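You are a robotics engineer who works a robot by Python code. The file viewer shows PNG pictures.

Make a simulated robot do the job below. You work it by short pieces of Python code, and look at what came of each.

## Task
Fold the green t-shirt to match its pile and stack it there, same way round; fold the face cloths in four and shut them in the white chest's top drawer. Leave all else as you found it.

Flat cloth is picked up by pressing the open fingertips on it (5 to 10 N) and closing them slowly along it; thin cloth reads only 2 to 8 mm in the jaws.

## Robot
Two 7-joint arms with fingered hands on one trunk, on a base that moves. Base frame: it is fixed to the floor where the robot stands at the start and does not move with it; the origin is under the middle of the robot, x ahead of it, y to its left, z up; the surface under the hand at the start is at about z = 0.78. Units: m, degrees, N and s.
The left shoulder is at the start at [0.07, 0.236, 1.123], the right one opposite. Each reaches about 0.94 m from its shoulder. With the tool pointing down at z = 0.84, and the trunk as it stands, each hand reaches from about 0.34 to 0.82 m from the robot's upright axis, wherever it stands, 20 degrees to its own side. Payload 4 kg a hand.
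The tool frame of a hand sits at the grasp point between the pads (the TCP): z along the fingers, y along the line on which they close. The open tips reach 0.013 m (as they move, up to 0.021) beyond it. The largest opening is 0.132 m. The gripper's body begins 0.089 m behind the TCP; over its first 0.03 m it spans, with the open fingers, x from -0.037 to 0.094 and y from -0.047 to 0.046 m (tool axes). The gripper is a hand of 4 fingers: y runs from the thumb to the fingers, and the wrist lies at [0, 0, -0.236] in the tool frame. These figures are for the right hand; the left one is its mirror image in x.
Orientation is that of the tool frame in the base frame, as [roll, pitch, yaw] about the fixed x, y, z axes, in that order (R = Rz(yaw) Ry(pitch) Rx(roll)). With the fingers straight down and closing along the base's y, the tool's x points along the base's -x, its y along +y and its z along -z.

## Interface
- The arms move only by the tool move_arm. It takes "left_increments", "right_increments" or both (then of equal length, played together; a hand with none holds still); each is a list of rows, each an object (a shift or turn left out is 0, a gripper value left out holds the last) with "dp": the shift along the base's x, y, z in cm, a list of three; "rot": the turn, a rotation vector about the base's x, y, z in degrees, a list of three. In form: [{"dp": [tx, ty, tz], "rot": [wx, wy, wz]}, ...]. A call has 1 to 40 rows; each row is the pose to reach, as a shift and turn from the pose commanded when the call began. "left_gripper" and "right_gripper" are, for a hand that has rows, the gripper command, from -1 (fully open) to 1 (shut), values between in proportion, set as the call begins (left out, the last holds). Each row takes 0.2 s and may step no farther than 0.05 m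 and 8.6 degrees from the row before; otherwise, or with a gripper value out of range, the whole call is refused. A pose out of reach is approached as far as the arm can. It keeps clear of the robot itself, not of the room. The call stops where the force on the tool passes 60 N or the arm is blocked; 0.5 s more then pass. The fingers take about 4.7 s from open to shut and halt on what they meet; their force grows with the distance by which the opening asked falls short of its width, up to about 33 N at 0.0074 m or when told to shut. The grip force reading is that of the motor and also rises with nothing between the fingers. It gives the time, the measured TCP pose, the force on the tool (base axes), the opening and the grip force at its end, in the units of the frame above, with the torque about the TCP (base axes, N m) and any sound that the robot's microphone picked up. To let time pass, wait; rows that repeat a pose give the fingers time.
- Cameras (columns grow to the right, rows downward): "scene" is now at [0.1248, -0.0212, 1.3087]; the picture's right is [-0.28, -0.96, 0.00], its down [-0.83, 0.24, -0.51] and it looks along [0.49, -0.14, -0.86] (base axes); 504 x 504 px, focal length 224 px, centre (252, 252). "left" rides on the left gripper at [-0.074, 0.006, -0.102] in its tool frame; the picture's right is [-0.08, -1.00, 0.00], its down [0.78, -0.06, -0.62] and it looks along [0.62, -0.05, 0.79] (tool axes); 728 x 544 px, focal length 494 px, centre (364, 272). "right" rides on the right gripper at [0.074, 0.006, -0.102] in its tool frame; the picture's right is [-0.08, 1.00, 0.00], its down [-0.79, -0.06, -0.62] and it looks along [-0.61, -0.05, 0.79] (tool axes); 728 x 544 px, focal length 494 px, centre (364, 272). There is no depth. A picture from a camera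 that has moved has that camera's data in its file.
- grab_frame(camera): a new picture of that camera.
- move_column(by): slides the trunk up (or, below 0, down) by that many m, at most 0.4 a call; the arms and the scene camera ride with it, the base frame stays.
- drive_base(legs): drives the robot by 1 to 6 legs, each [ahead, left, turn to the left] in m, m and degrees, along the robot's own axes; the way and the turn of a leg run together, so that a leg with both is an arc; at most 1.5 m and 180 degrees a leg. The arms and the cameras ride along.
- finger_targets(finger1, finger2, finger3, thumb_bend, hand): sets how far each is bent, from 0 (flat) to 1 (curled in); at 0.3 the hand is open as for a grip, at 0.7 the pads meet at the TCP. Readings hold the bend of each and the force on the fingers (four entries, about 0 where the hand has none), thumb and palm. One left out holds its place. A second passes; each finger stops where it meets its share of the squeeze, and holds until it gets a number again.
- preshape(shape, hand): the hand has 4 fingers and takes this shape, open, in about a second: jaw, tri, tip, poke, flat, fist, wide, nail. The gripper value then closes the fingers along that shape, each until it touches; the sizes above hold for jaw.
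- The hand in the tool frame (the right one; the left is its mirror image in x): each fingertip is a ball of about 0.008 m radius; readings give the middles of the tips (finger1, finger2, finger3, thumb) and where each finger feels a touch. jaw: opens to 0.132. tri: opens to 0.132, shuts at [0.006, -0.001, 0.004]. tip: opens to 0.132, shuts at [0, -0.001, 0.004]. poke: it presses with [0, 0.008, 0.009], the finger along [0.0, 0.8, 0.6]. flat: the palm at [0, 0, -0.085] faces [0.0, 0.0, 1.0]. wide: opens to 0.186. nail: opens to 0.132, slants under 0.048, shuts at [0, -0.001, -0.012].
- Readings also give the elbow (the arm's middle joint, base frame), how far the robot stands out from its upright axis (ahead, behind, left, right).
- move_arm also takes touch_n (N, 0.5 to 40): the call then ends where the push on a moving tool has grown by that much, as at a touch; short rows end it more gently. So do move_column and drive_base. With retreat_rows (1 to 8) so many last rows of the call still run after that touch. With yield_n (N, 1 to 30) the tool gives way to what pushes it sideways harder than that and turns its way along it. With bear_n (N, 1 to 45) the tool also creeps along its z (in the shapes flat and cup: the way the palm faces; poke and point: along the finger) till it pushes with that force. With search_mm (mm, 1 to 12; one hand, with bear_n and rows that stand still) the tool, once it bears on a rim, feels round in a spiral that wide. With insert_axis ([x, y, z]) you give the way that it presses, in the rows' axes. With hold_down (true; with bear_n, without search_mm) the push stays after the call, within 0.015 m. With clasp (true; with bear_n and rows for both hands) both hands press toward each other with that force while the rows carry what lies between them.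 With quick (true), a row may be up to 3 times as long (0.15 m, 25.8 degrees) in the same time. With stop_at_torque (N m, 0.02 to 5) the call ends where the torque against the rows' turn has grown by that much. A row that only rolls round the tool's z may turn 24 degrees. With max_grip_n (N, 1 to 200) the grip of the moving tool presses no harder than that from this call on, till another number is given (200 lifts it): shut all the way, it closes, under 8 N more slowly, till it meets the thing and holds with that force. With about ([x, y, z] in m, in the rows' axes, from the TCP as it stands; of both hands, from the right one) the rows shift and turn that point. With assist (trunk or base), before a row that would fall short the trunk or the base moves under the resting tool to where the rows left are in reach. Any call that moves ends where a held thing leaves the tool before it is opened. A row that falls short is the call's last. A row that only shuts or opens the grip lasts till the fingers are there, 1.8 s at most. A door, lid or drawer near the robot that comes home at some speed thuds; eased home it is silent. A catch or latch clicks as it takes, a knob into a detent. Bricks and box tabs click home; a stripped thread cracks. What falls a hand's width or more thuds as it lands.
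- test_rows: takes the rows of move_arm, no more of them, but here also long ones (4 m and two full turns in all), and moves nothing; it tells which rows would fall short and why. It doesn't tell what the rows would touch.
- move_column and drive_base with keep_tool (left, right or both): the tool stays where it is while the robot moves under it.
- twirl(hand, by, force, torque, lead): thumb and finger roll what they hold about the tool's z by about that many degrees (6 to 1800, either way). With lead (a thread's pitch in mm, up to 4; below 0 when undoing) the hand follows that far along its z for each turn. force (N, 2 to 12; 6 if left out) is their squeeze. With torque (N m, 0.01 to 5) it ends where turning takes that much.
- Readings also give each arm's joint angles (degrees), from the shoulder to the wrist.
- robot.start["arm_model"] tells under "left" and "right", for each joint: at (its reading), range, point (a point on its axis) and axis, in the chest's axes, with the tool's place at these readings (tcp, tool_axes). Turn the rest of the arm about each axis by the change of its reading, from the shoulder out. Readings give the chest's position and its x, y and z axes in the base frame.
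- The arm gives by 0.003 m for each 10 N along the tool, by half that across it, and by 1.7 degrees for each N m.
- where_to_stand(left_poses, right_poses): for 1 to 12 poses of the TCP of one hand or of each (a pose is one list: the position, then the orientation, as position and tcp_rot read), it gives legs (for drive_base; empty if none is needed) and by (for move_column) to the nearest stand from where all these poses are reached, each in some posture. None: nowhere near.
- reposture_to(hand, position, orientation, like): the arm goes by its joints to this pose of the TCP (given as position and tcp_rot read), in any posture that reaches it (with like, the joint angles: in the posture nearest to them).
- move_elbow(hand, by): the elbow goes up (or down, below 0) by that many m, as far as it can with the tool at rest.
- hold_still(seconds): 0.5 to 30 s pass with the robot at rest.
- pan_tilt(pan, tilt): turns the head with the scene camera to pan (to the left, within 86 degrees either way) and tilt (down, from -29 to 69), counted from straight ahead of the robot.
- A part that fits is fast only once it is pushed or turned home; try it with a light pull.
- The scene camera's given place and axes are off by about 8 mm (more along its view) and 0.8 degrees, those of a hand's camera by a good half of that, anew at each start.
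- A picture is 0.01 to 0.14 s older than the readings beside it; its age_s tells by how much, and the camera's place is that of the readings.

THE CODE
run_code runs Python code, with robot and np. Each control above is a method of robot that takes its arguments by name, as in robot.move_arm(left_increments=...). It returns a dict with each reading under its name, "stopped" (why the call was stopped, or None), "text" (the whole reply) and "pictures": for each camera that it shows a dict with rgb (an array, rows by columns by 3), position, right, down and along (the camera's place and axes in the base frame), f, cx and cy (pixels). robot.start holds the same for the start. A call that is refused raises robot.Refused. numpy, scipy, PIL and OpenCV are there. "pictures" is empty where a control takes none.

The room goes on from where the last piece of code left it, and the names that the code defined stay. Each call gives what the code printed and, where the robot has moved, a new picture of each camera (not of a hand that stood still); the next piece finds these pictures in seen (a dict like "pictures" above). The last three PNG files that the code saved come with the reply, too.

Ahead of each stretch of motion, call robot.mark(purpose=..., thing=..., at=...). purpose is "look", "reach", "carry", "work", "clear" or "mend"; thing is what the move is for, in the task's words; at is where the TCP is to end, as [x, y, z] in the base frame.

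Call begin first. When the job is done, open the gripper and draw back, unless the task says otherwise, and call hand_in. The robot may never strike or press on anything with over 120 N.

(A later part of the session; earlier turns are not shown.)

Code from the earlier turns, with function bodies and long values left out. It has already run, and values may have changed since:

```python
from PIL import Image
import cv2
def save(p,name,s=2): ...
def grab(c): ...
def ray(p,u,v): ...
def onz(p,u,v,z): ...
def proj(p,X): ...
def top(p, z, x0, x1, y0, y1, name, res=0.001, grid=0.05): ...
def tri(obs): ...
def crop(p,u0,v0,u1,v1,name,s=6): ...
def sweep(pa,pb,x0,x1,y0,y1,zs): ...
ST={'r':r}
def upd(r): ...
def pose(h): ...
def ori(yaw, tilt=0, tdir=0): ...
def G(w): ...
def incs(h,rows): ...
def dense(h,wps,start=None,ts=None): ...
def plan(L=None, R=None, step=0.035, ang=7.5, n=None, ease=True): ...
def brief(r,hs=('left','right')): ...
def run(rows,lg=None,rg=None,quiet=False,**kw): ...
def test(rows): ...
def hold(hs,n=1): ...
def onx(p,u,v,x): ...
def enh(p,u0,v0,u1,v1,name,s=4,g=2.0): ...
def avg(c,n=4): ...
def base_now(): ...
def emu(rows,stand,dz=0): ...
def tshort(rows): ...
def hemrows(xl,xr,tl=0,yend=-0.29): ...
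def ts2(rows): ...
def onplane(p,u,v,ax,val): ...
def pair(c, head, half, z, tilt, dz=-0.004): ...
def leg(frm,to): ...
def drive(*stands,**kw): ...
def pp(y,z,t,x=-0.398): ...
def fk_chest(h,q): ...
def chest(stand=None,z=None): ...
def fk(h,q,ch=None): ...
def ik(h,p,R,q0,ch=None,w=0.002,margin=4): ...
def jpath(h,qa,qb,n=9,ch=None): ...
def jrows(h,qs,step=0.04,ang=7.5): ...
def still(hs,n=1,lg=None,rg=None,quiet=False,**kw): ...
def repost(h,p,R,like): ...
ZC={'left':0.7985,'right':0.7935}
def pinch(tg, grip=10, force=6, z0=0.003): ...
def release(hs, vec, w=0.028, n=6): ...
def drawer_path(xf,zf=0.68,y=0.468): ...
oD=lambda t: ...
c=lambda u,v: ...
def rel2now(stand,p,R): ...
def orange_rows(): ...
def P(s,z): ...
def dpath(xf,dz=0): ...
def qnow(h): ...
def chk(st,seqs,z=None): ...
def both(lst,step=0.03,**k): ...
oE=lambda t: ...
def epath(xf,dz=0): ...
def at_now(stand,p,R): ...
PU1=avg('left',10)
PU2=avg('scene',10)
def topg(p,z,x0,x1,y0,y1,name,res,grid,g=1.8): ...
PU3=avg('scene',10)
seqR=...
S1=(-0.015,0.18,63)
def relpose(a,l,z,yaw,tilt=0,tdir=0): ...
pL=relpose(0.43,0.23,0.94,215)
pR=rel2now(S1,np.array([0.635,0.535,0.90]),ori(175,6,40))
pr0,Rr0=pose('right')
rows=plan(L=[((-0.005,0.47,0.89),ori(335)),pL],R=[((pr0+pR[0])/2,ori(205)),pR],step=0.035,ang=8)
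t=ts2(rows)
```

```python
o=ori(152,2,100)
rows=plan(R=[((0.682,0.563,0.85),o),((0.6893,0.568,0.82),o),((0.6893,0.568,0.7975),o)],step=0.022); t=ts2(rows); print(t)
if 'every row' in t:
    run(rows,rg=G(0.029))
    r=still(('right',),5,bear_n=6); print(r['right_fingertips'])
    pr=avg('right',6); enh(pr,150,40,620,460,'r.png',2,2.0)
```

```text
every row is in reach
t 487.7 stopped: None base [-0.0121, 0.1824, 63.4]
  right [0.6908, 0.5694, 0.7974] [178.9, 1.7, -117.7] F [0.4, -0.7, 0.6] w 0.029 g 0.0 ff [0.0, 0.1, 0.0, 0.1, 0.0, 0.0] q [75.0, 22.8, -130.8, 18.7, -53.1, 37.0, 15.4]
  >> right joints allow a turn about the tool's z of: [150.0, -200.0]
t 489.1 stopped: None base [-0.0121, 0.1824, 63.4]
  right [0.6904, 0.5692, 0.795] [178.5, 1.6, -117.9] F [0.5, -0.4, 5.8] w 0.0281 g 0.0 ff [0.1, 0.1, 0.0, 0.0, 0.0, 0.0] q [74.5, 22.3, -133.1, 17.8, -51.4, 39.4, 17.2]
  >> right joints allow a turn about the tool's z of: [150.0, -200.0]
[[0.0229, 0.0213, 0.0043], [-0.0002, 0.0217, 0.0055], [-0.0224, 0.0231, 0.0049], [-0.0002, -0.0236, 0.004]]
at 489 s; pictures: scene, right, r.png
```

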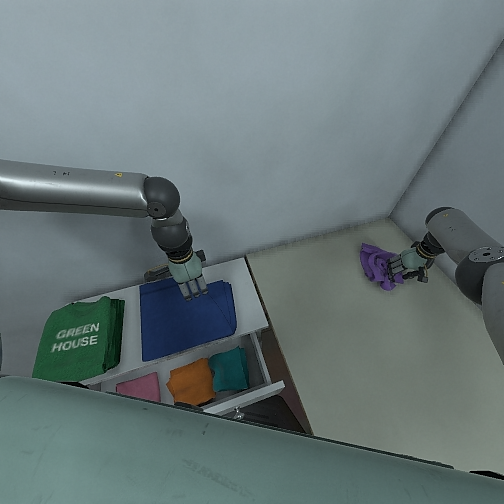

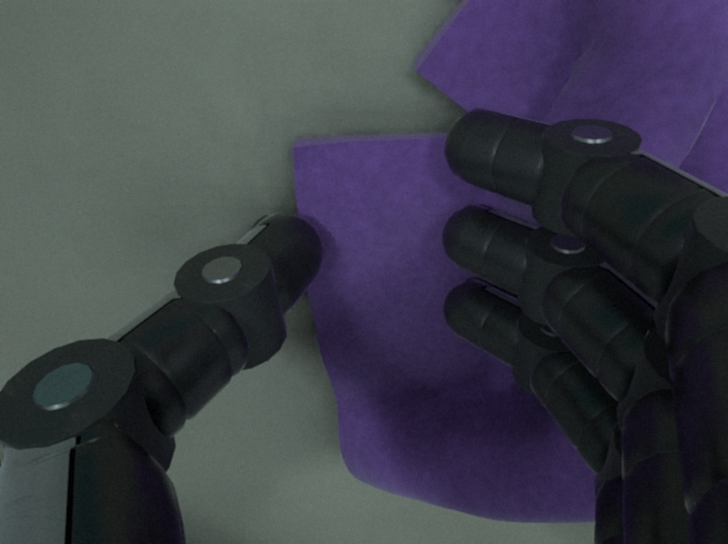

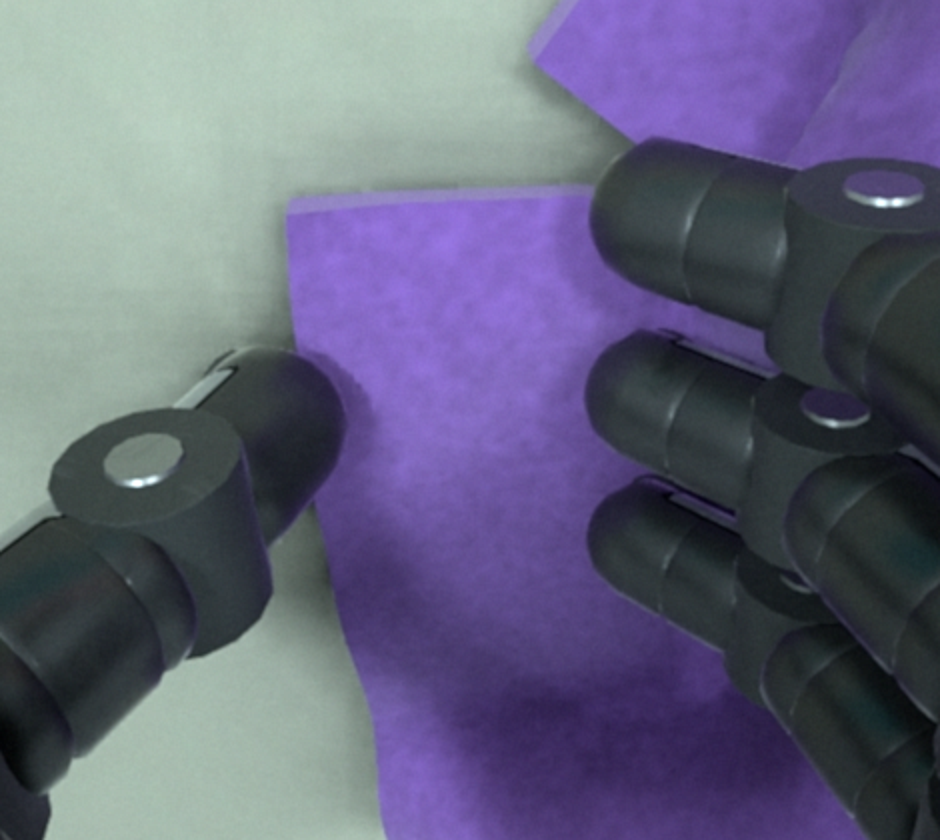

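```python
r=still(('right',),1,rg=1,bear_n=6,max_grip_n=10); print(r['right_fingertips'])
pr=avg('right',6); enh(pr,150,40,620,460,'r.png',2,2.0)
```

```text
t 491.3 stopped: None base [-0.012, 0.1824, 63.4]
  right [0.69, 0.5696, 0.7952] [178.6, 1.6, -117.9] F [-0.2, -0.5, 3.9] w 0.0036 g 9.9 ff [0.1, 0.0, 0.0, 0.0, 0.1, 0.0] q [74.5, 22.2, -132.8, 17.9, -51.6, 39.0, 17.0]
  >> right joints allow a turn about the tool's z of: [150.0, -200.0]
[[0.0232, 0.0058, 0.0046], [0.0003, 0.0154, 0.006], [-0.0225, 0.003, 0.0043], [-0.0003, -0.011, 0.0033]]
at 491 s; pictures: scene, right, r.png
```

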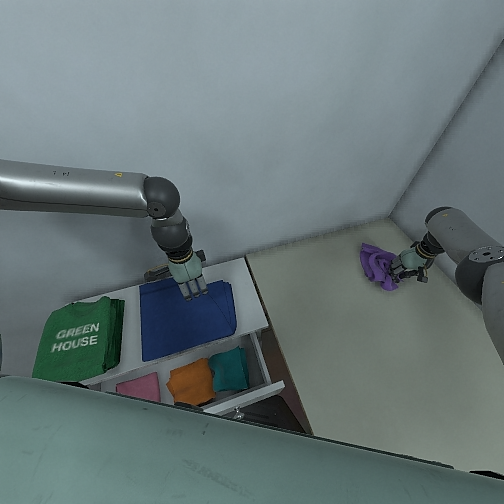

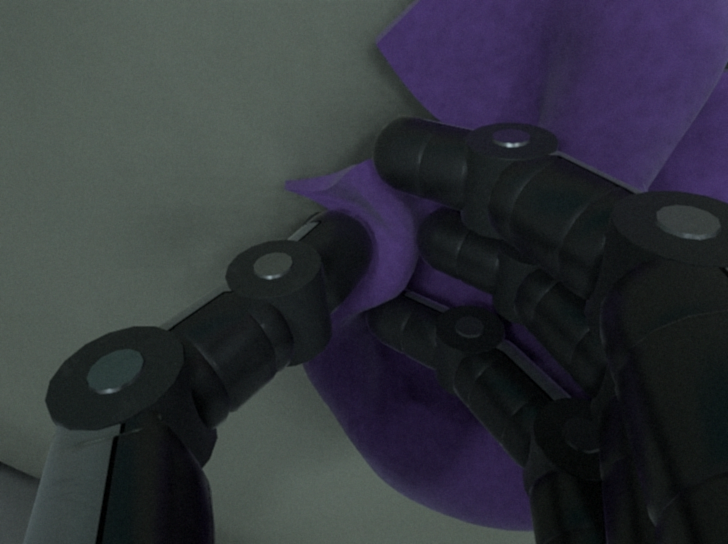

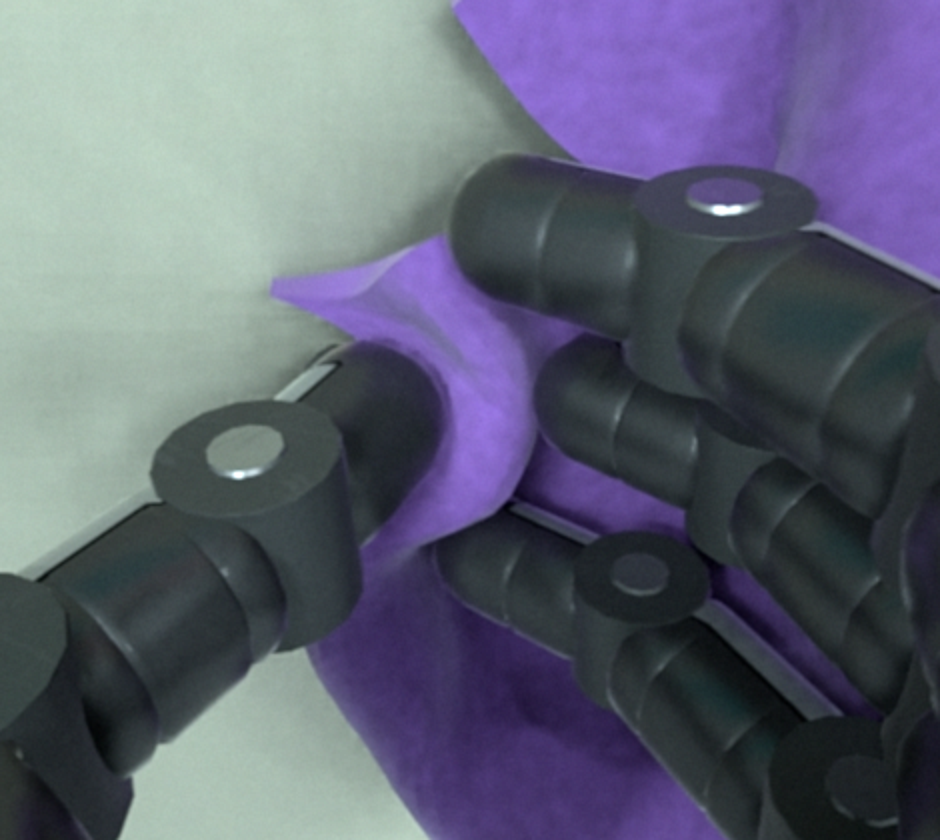

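```python
robot.mark(purpose='carry',thing='face cloths (purple)',at=[0.50,0.25,0.83])
rows=plan(R=[((0.675,0.55,0.82),ori(153,2,100)),((0.585,0.44,0.832),ori(158)),((0.525,0.33,0.832),ori(168)),((0.50,0.245,0.832),ori(174))],step=0.028); t=ts2(rows); print(t)
if 'every row' in t:
    r=run(rows); print(r['right_fingertips'])
ps=avg('scene',8); topg(ps,0.79,0.36,0.80,0.18,0.70,'t.png',0.0005,0.05,1.6)
```

```text
every row is in reach
t 495.7 stopped: None base [-0.0121, 0.1824, 63.4]
  right [0.4992, 0.2437, 0.8302] [-179.9, 0.0, -96.3] F [0.1, 0.2, -0.2] w 0.0 g 10.0 ff [0.1, 0.0, 0.1, 0.1, 0.0, 0.1] q [73.5, 89.9, -111.3, 124.3, -57.3, -20.4, 8.0]
  >> right joints allow a turn about the tool's z of: [160.0, -180.0]
[[0.0231, 0.0013, 0.0028], [0.0003, 0.0141, 0.0061], [-0.0234, -0.0008, 0.0042], [0.0004, -0.0054, 0.0006]]
at 496 s; pictures: scene, right, t.png
```

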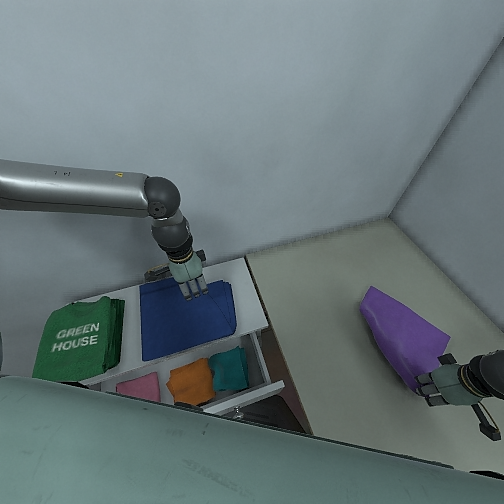

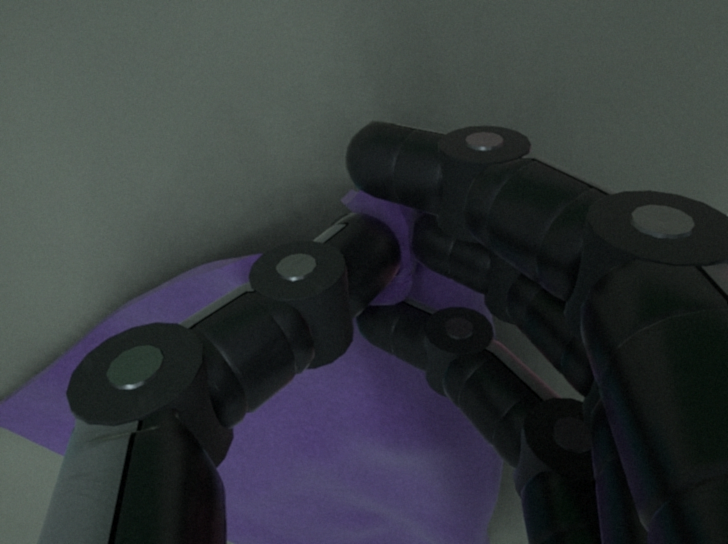

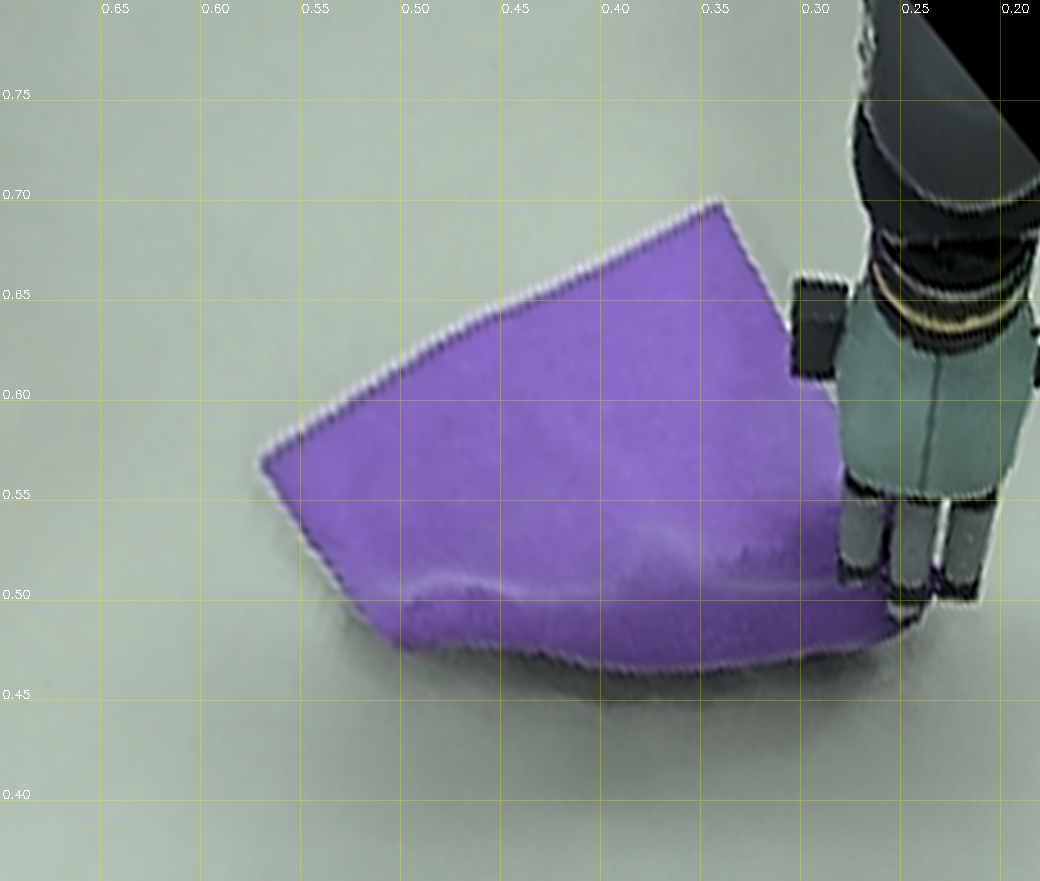

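```python
S3=(-0.01,0.14,4)
r=drive(S3,keep_tool='right')
print(r['text'][:300])
ps=avg('scene',8); topg(ps,0.79,0.36,0.80,0.18,0.70,'t.png',0.0005,0.05,1.6)
```

```text
legs [[-0.023, -0.038, -59.4]]
t 504.3 stopped: None base [-0.0085, 0.1416, 4.2]
  left [0.4015, 0.4028, 0.9392] [179.7, 0.3, -51.0] F [0.3, 0.1, -0.7] w 0.0317 g 0.1 ff [0.1, 0.0, 0.0, 0.0, 0.1, 0.0] q [98.8, 48.7, -113.0, 122.3, -73.3, -3.5, 16.7]
  right [0.4999, 0.2461, 0.8301] [180.0, -0.2, -96.0] F [0.0, -0.1, -0.1] w 0.0 g 10.3 ff [0.0, 0.0, 0.1, 0.1, 0.1, 0.0] q [79.4, -4.7, -107.2, 66.1, -70.9, -3.4, -8.1]
clock: 504.3
left_position: [0.4015, 0.4028, 0.9392]
left_tcp_rot: [179.7, 0.3, -51.0]
left_force: [0.3, 0.1, -0.7]
left_wrist_torque: [-0.02, 0.04, 0.01]
left_width: 0.0317
left_grasp_force: 0.1
left_shape: jaw
left_bend: [0.61, 0.61, 0.61, 0.6]
left_finger forces: [0.1, 0.0, 0.0, 0.0, 0.1, 0.0]
le
at 504 s; pictures: scene, left, t.png
```

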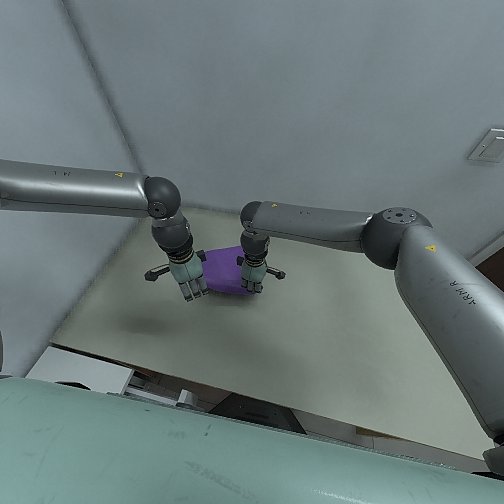

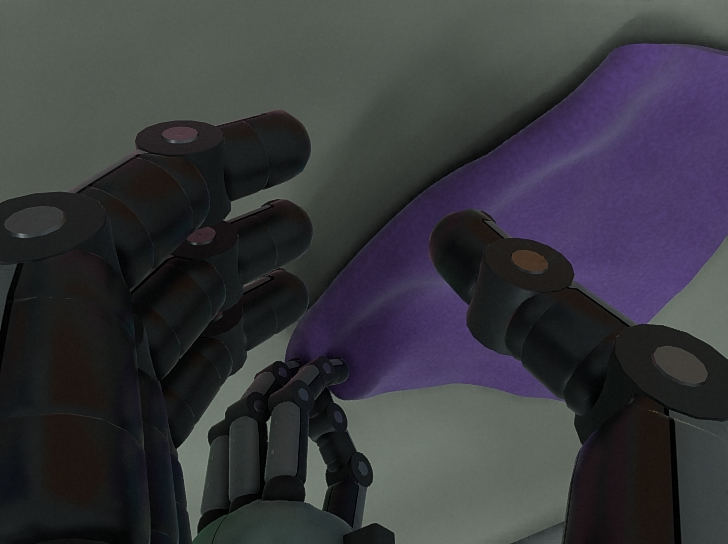

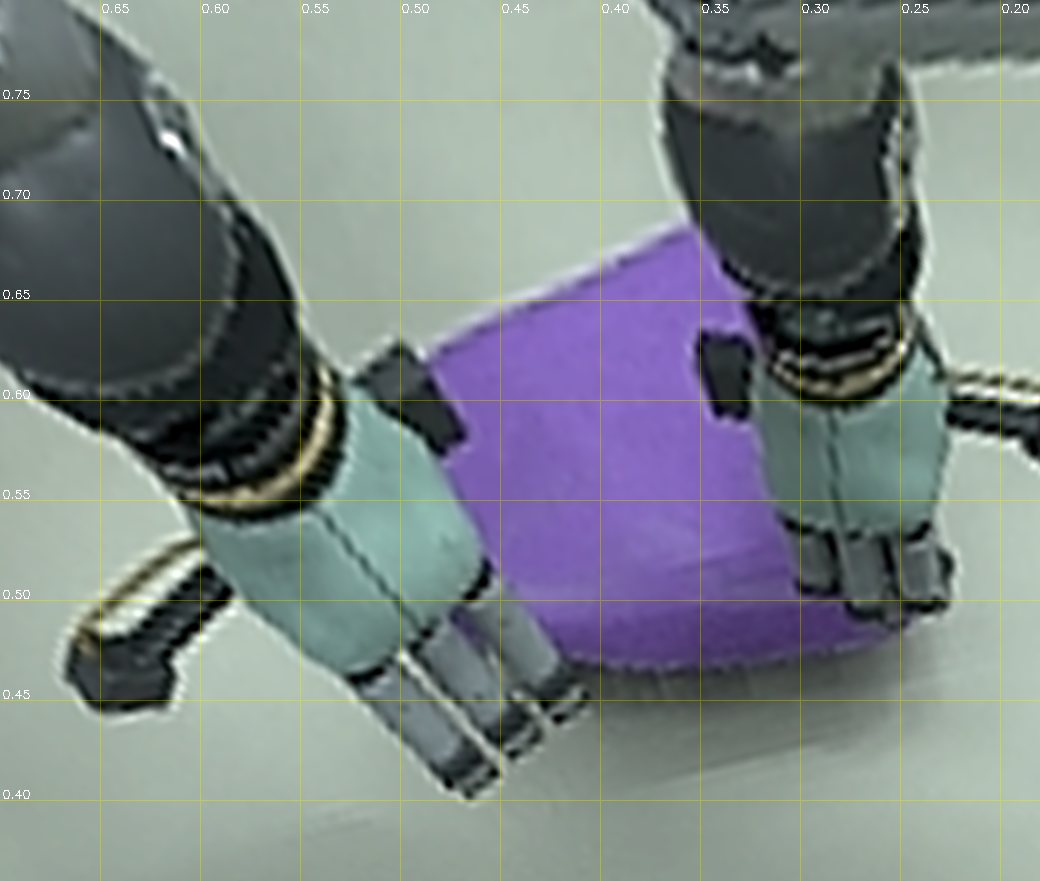

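```python
rows=plan(R=[((0.42,0.197,0.828),ori(164)),((0.345,0.15,0.818),ori(156))],L=[((0.46,0.41,0.92),ori(203)),((0.52,0.405,0.89),ori(186))],step=0.025); t=ts2(rows); print(t)
if 'every row' in t:
    r=run(rows)
ps=avg('scene',8); topg(ps,0.785,0.28,0.68,0.08,0.56,'t.png',0.0005,0.05,1.6)
pl=avg('left',6); topg(pl,0.787,0.30,0.66,0.10,0.50,'l.png',0.0004,0.02,1.8)
```

```text
every row is in reach
t 507.3 stopped: None base [-0.0085, 0.1415, 4.2]
  left [0.5196, 0.4036, 0.891] [-179.7, -0.1, -84.0] F [0.2, 0.4, -0.6] w 0.0317 g 0.0 ff [0.0, 0.1, 0.1, 0.0, 0.0, 0.0] q [94.5, 36.1, -116.7, 93.6, -65.4, 1.7, -31.0]
  right [0.3449, 0.1486, 0.8181] [180.0, 0.0, -113.8] F [0.0, 0.1, -0.4] w 0.0 g 9.8 ff [0.1, 0.0, 0.1, 0.1, 0.0, 0.0] q [78.5, 11.5, -112.8, 109.7, -69.8, -19.2, 34.9]
  >> left joints allow a turn about the tool's z of: [150.0, -210.0]
  >> right joints allow a turn about the tool's z of: [140.0, -220.0]
at 507 s; pictures: scene, right, left, t.png, l.png
```

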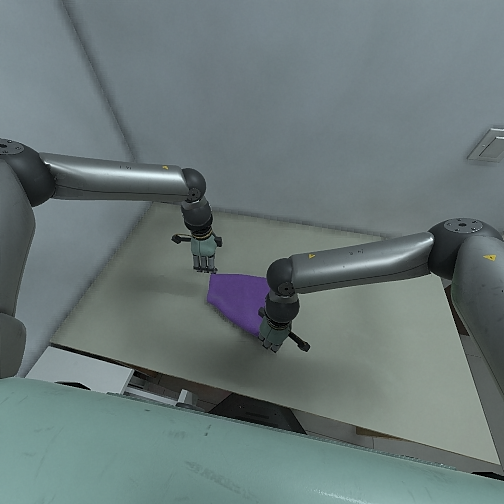

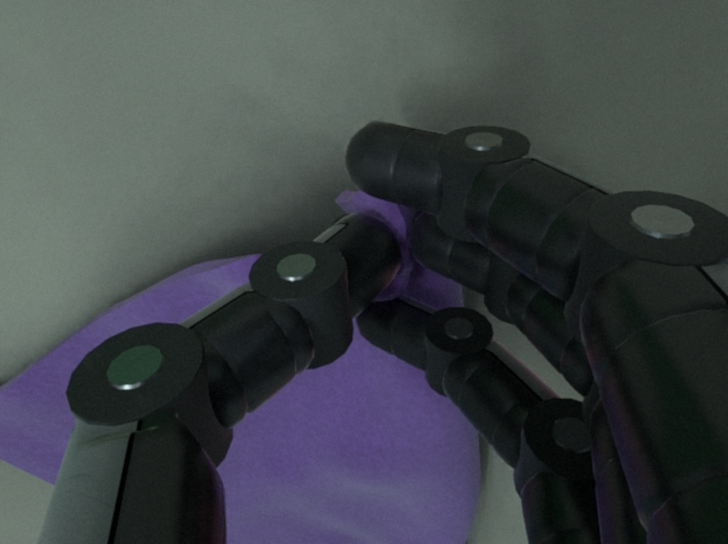

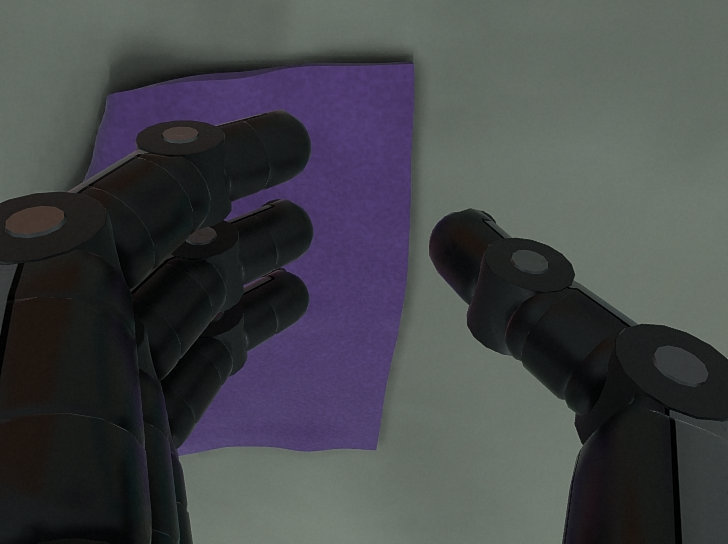

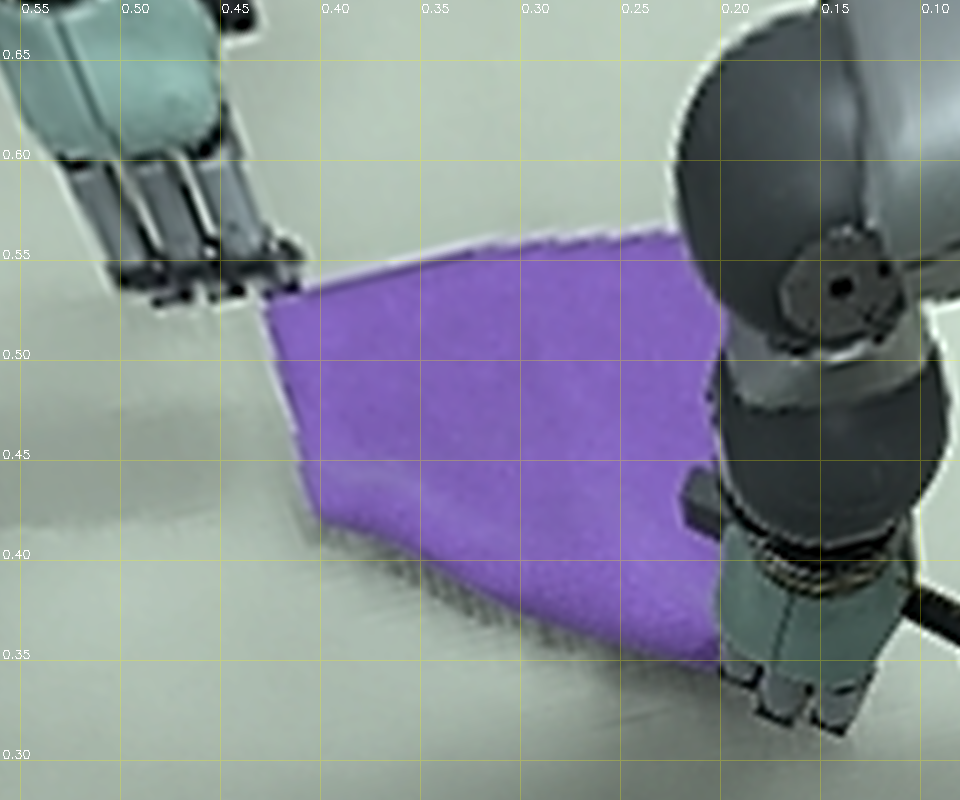

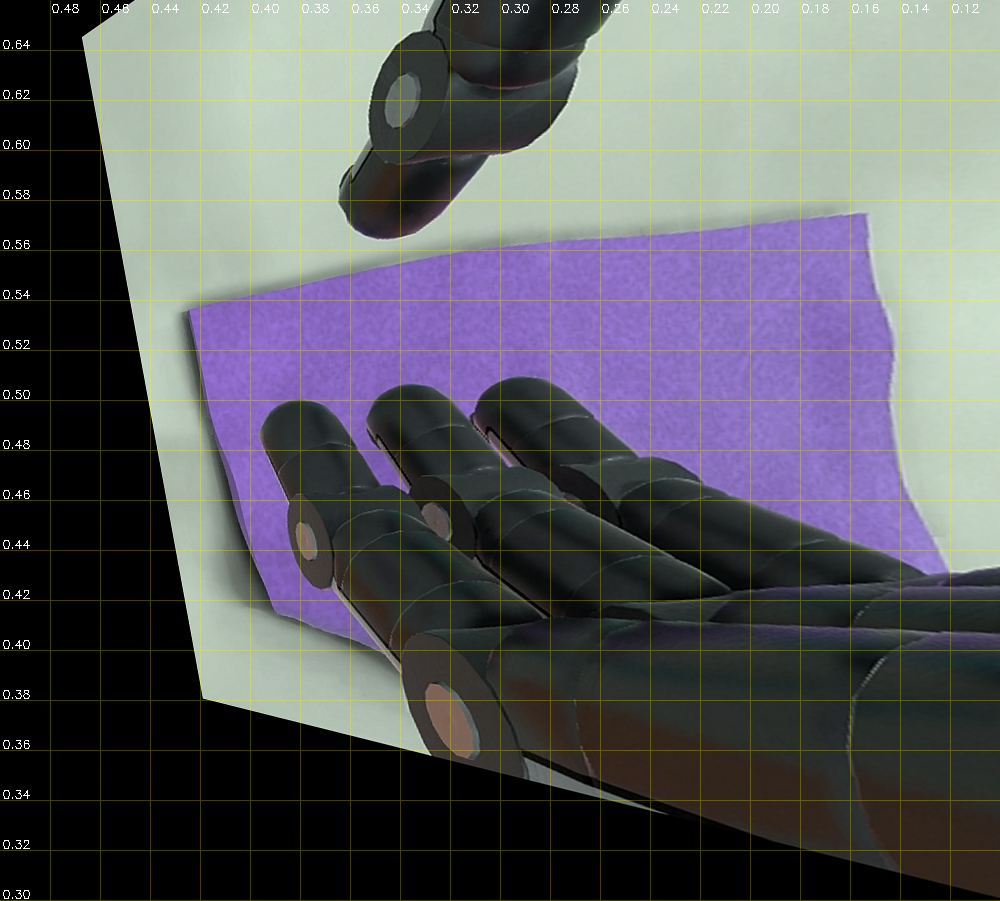

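```python
robot.mark(purpose='reach',thing='face cloths (purple)',at=[0.553,0.172,0.795])
release(('right',),(-0.006,-0.008,0.0),w=0.03,n=7)
rows=plan(R=[((0.335,0.13,0.85),ori(160)),((0.44,0.15,0.885),ori(175)),((0.55,0.172,0.872),ori(187))],step=0.035); t=ts2(rows); print(t)
if 'every row' in t:
    r=run(rows)
ps=avg('scene',8); topg(ps,0.785,0.26,0.66,0.08,0.56,'t.png',0.0005,0.05,1.6)
pl=avg('left',6); topg(pl,0.787,0.46,0.60,0.32,0.46,'l.png',0.0002,0.01,1.8)
pr=avg('right',6); topg(pr,0.782,0.48,0.62,0.12,0.26,'r.png',0.0002,0.01,1.8)
```

```text
t 508.9 stopped: None base [-0.0085, 0.1415, 4.2]
  right [0.3391, 0.1405, 0.8186] [180.0, 0.0, -113.8] F [-0.1, 0.0, 0.0] w 0.0304 g 0.0 ff [0.1, 0.0, 0.0, 0.0, 0.0, 0.1] q [78.4, 12.7, -113.1, 111.5, -69.9, -20.1, 35.6]
  >> right joints allow a turn about the tool's z of: [140.0, -220.0]
every row is in reach
t 511.5 stopped: None base [-0.0085, 0.1415, 4.2]
  right [0.5499, 0.172, 0.8715] [180.0, 0.1, -83.0] F [-0.3, -0.2, -0.2] w 0.0304 g 0.0 ff [0.1, 0.1, 0.0, 0.0, 0.0, 0.0] q [90.7, 4.2, -116.7, 74.2, -64.2, 7.5, -21.3]
  >> right joints allow a turn about the tool's z of: [200.0, -170.0]
at 512 s; pictures: scene, right, t.png, l.png, r.png
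```

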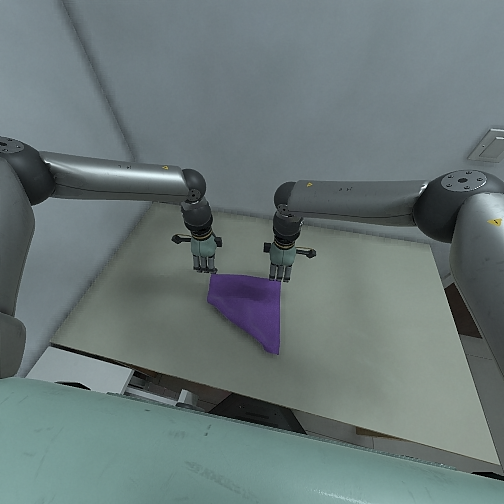

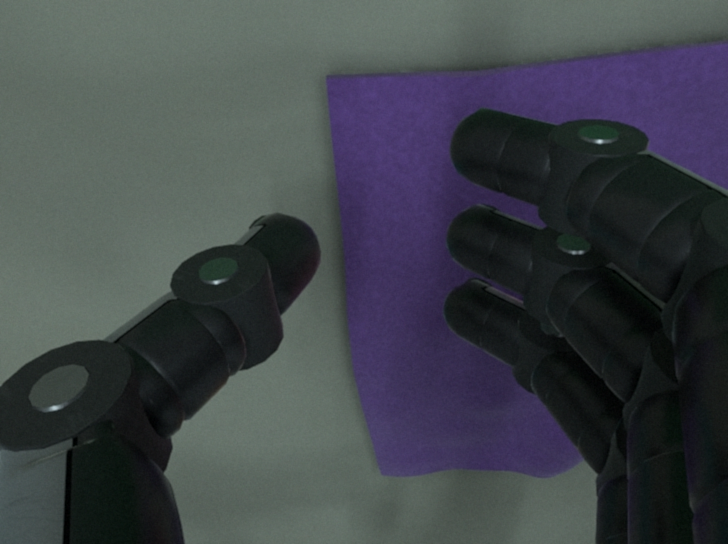

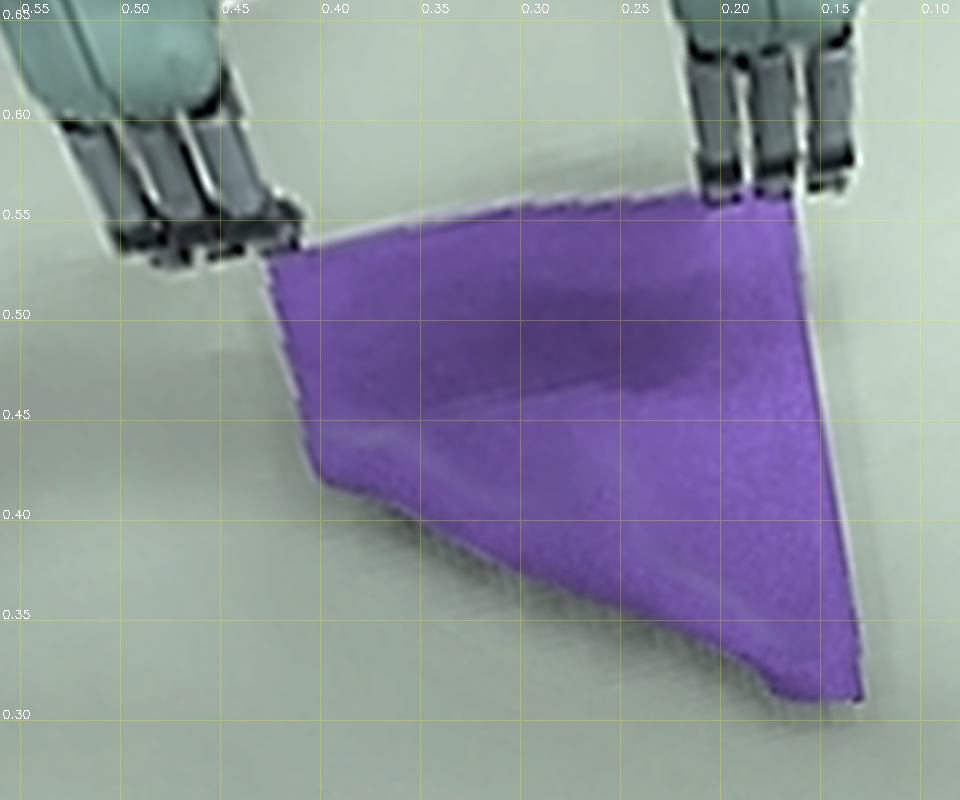

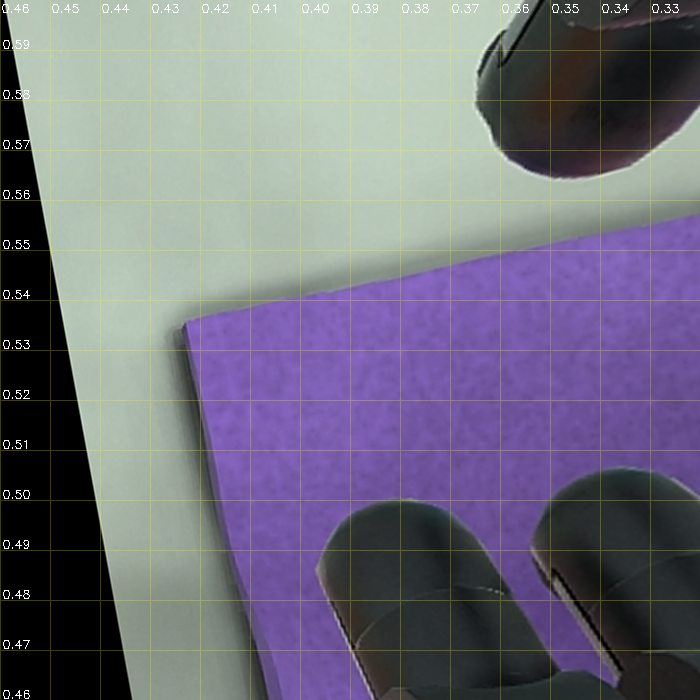

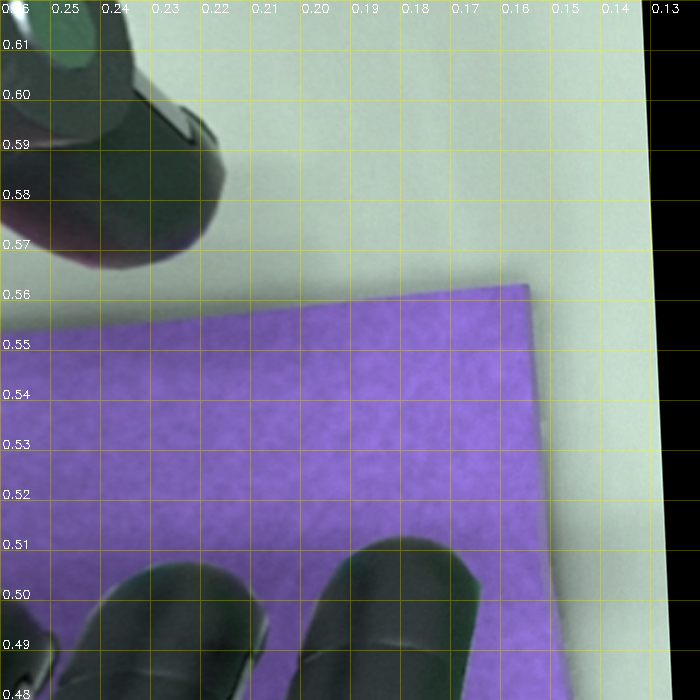

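```python
import inspect
print(pose('left'), pose('right'))
```

```text
(array([0.5195, 0.4038, 0.891 ]), Rotation.from_matrix(array([[ 0.10626391, -0.99432334,  0.00539178],
                            [-0.99433643, -0.1062717 , -0.00117903],
                            [ 0.00174533, -0.00523596, -0.99998477]]))) (array([0.5499, 0.172 , 0.8715]), Rotation.from_matrix(array([[ 1.21869158e-01, -9.92546152e-01, -2.12702022e-04],
                            [-9.92544640e-01, -1.21869343e-01,  1.73231895e-03],
                            [-1.74532837e-03,  1.22406425e-16, -9.99998477e-01]])))
at 512 s; pictures: none, as the robot has not moved
```

```python
S=avg('scene',4); Lp=avg('left',3); Rp=avg('right',3)
topg(S,0.782,0.2,0.7,0.0,0.55,'s_top.png',0.0007,0.05,1.3)
topg(Lp,0.784,0.35,0.65,0.25,0.5,'l_top.png',0.0005,0.05,1.3)
topg(Rp,0.779,0.35,0.65,0.05,0.3,'r_top.png',0.0005,0.05,1.3)
print(ZC)
```

```text
{'left': 0.7985, 'right': 0.7935}
at 512 s; pictures: s_top.png, l_top.png, r_top.png
```

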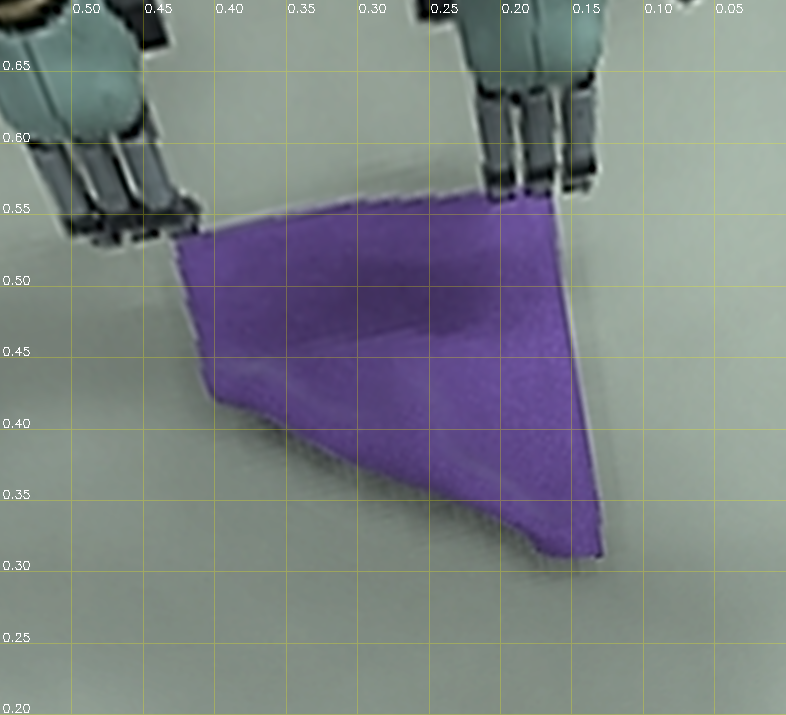

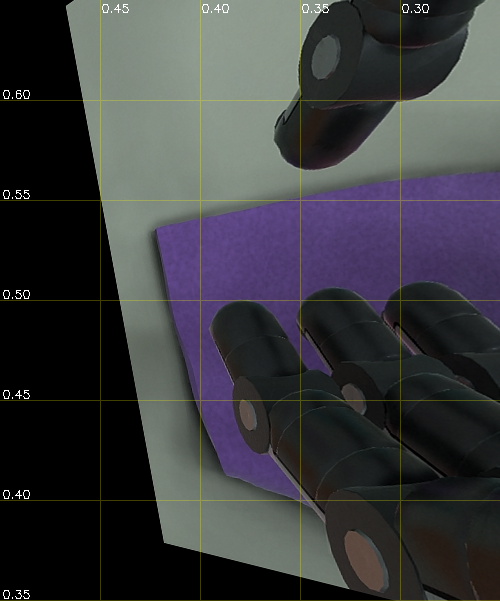

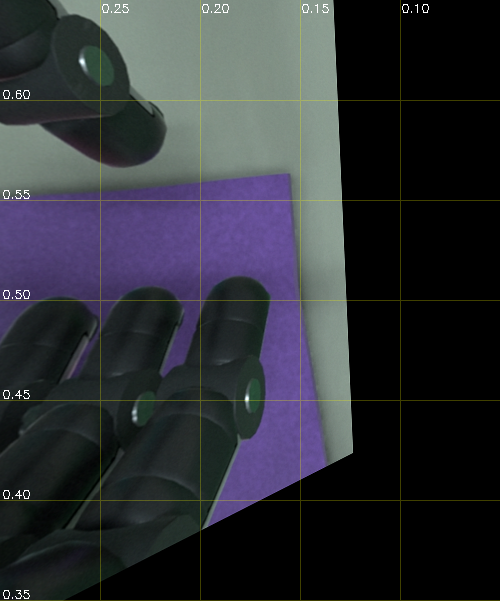

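```python
robot.mark(purpose='reach',thing='face cloths (purple)',at=[0.526,0.397,0.80])
r=pinch({'left':((0.526,0.397),ori(191)),'right':((0.546,0.177),ori(185))},grip=9,force=6)
```

```text
t 514.2 stopped: None base [-0.0085, 0.1416, 4.2]
  left [0.526, 0.397, 0.7997] [179.6, -0.1, -79.3] F [-0.3, 0.2, 6.4] w 0.031 g 0.1 ff [0.1, 0.0, 0.0, 0.0, 0.0, 0.1] q [84.1, 30.2, -119.0, 81.3, -57.7, -0.3, -31.1]
  right [0.5456, 0.1768, 0.7943] [179.7, 0.0, -85.1] F [-0.9, -1.4, 7.4] w 0.0304 g 0.0 ff [0.0, 0.1, 0.0, 0.1, 0.0, 0.0] q [81.9, -0.2, -120.1, 63.5, -59.4, 5.7, -23.3]
  >> left joints allow a turn about the tool's z of: [150.0, -220.0]
  >> right joints allow a turn about the tool's z of: [220.0, -170.0]
t 516.8 stopped: None base [-0.0084, 0.1416, 4.2]
  left [0.5266, 0.3967, 0.8003] [179.7, -0.1, -79.3] F [0.1, -0.3, 3.5] w 0.0 g 9.2 ff [0.0, 0.1, 0.0, 0.0, 0.1, 0.0] q [84.2, 30.2, -118.9, 81.6, -57.8, -0.5, -30.9]
  right [0.5447, 0.1775, 0.7941] [179.7, 0.1, -84.9] F [-1.3, 0.3, 4.5] w 0.0023 g 8.5 ff [0.0, 0.0, 0.0, 0.0, 0.0, 0.0] q [82.0, 0.0, -120.0, 64.0, -59.3, 5.5, -23.3]
  >> left joints allow a turn about the tool's z of: [150.0, -220.0]
  >> right joints allow a turn about the tool's z of: [220.0, -170.0]
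left [[-0.023, -0.0041, 0.0024], [0.0002, 0.0118, 0.0064], [0.0228, 0.0052, 0.0044], [0.0, -0.0076, 0.0035]]
right [[0.0227, 0.0011, 0.0043], [-0.0001, 0.0148, 0.0051], [-0.0225, 0.0047, 0.0054], [-0.0002, -0.0069, 0.002]]
at 517 s; pictures: scene, right, left
```

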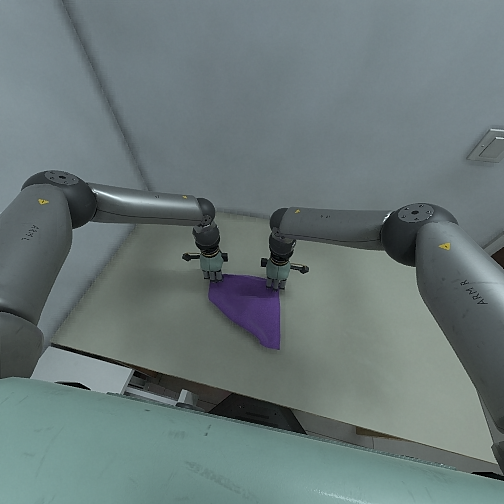

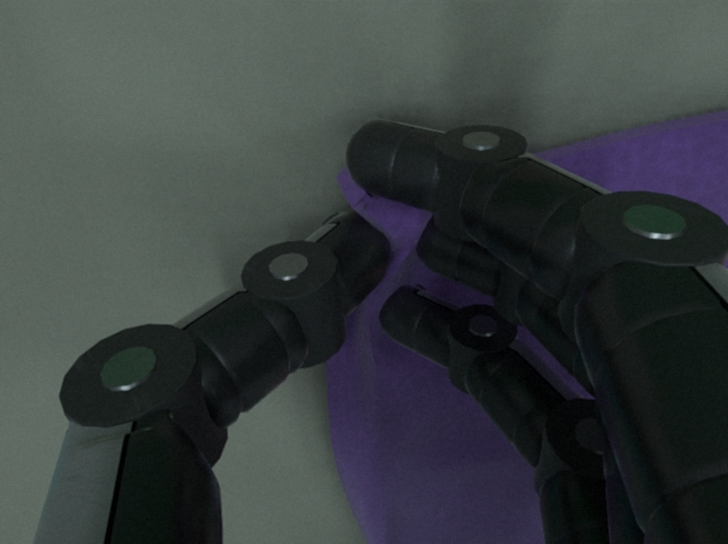

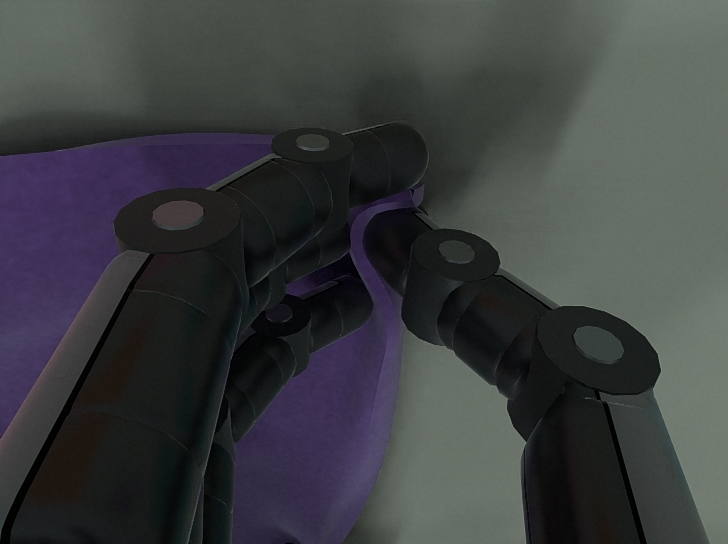

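```python
robot.mark(purpose='work',thing='face cloths (purple)',at=[0.54,0.397,1.08])
L=[((0.522,0.397,0.84),ori(188)),((0.512,0.397,0.95),ori(182)),((0.54,0.397,1.08),ori(180))]
R=[((0.536,0.1775,0.835),ori(184)),((0.514,0.1775,0.945),ori(181)),((0.54,0.1775,1.075),ori(180))]
rows=plan(L=L,R=R,step=0.025); t=ts2(rows); print(t)
if 'every row' in t: r=run(rows)
```

```text
every row is in reach
t 520.7 stopped: None base [-0.0085, 0.1416, 4.2]
  left [0.5397, 0.3976, 1.0782] [-179.8, 0.2, -89.8] F [0.4, -1.4, -0.7] w 0.0 g 8.7 ff [0.0, 0.0, 0.0, 0.0, 0.0, 0.1] q [120.3, 32.5, -122.1, 96.2, -72.6, 23.0, -33.8]
  right [0.5407, 0.1769, 1.0728] [-179.8, -0.2, -90.2] F [-0.1, 1.7, -0.6] w 0.001 g 9.2 ff [0.0, 0.1, 0.0, 0.0, 0.0, 0.0] q [115.1, 6.2, -113.6, 85.9, -71.2, 25.9, -6.8]
  >> left joints allow a turn about the tool's z of: [140.0, -210.0]
  >> right joints allow a turn about the tool's z of: [180.0, -180.0]
at 521 s; pictures: scene, right, left
```

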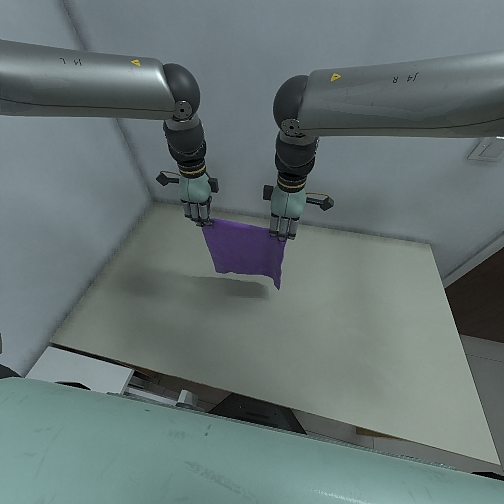

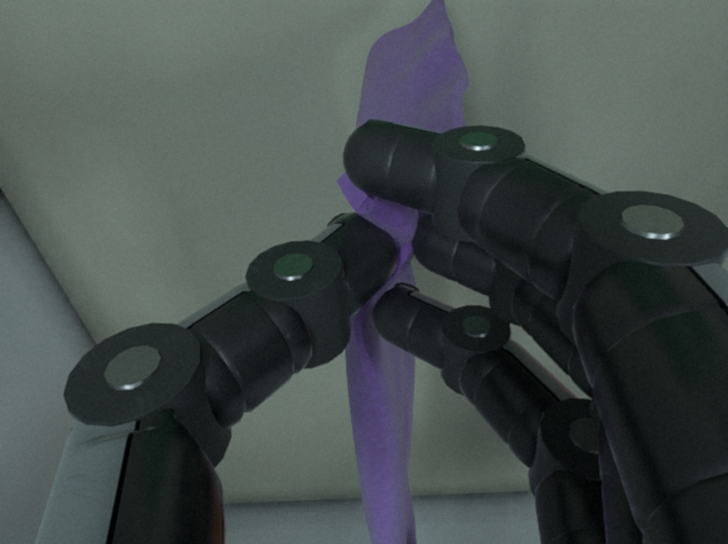

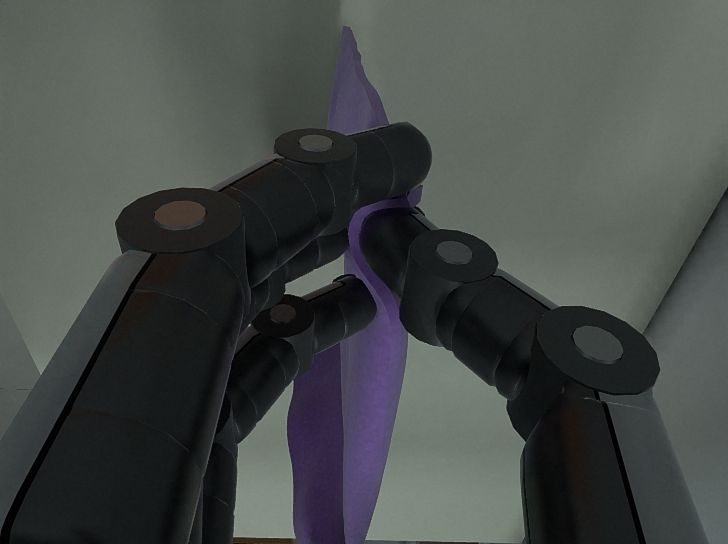

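```python
S=avg('scene',4)
enh(S,180,195,310,310,'s_e.png',s=7,g=1.4)
# rectify onto the vertical plane x=0.54
def vert(p,x,y0,y1,z0,z1,name,res=0.0005):
    zs=np.arange(z1,z0,-res); ys=np.arange(y1,y0,-res)
    Z,Y=np.meshgrid(zs,ys,indexing='ij'); W=np.stack([np.full_like(Z,x),Y,Z],-1)
    uv=proj(p,W).astype(np.float32)
    im=cv2.remap(np.clip(np.asarray(p['rgb'])*1.4,0,255).astype(np.uint8),uv[...,0]-0.5,uv[...,1]-0.5,cv2.INTER_CUBIC)
    for z in np.arange(np.ceil(z0/0.05)*0.05,z1,0.05):
        r=int((z1-z)/res); cv2.line(im,(0,r),(im.shape[1],r),(200,200,0),1); cv2.putText(im,'%.2f'%z,(2,r-2),0,0.4,(255,255,255),1)
    for y in np.arange(np.ceil(y0/0.05)*0.05,y1,0.05):
        c=int((y1-y)/res); cv2.line(im,(c,0),(c,im.shape[0]),(200,200,0),1); cv2.putText(im,'%.2f'%y,(c+1,12),0,0.4,(255,255,255),1)
    Image.fromarray(im).save(name)
vert(S,0.54,0.08,0.5,0.72,1.12,'s_v.png')
```

```text
at 524 s; pictures: s_e.png, s_v.png
```

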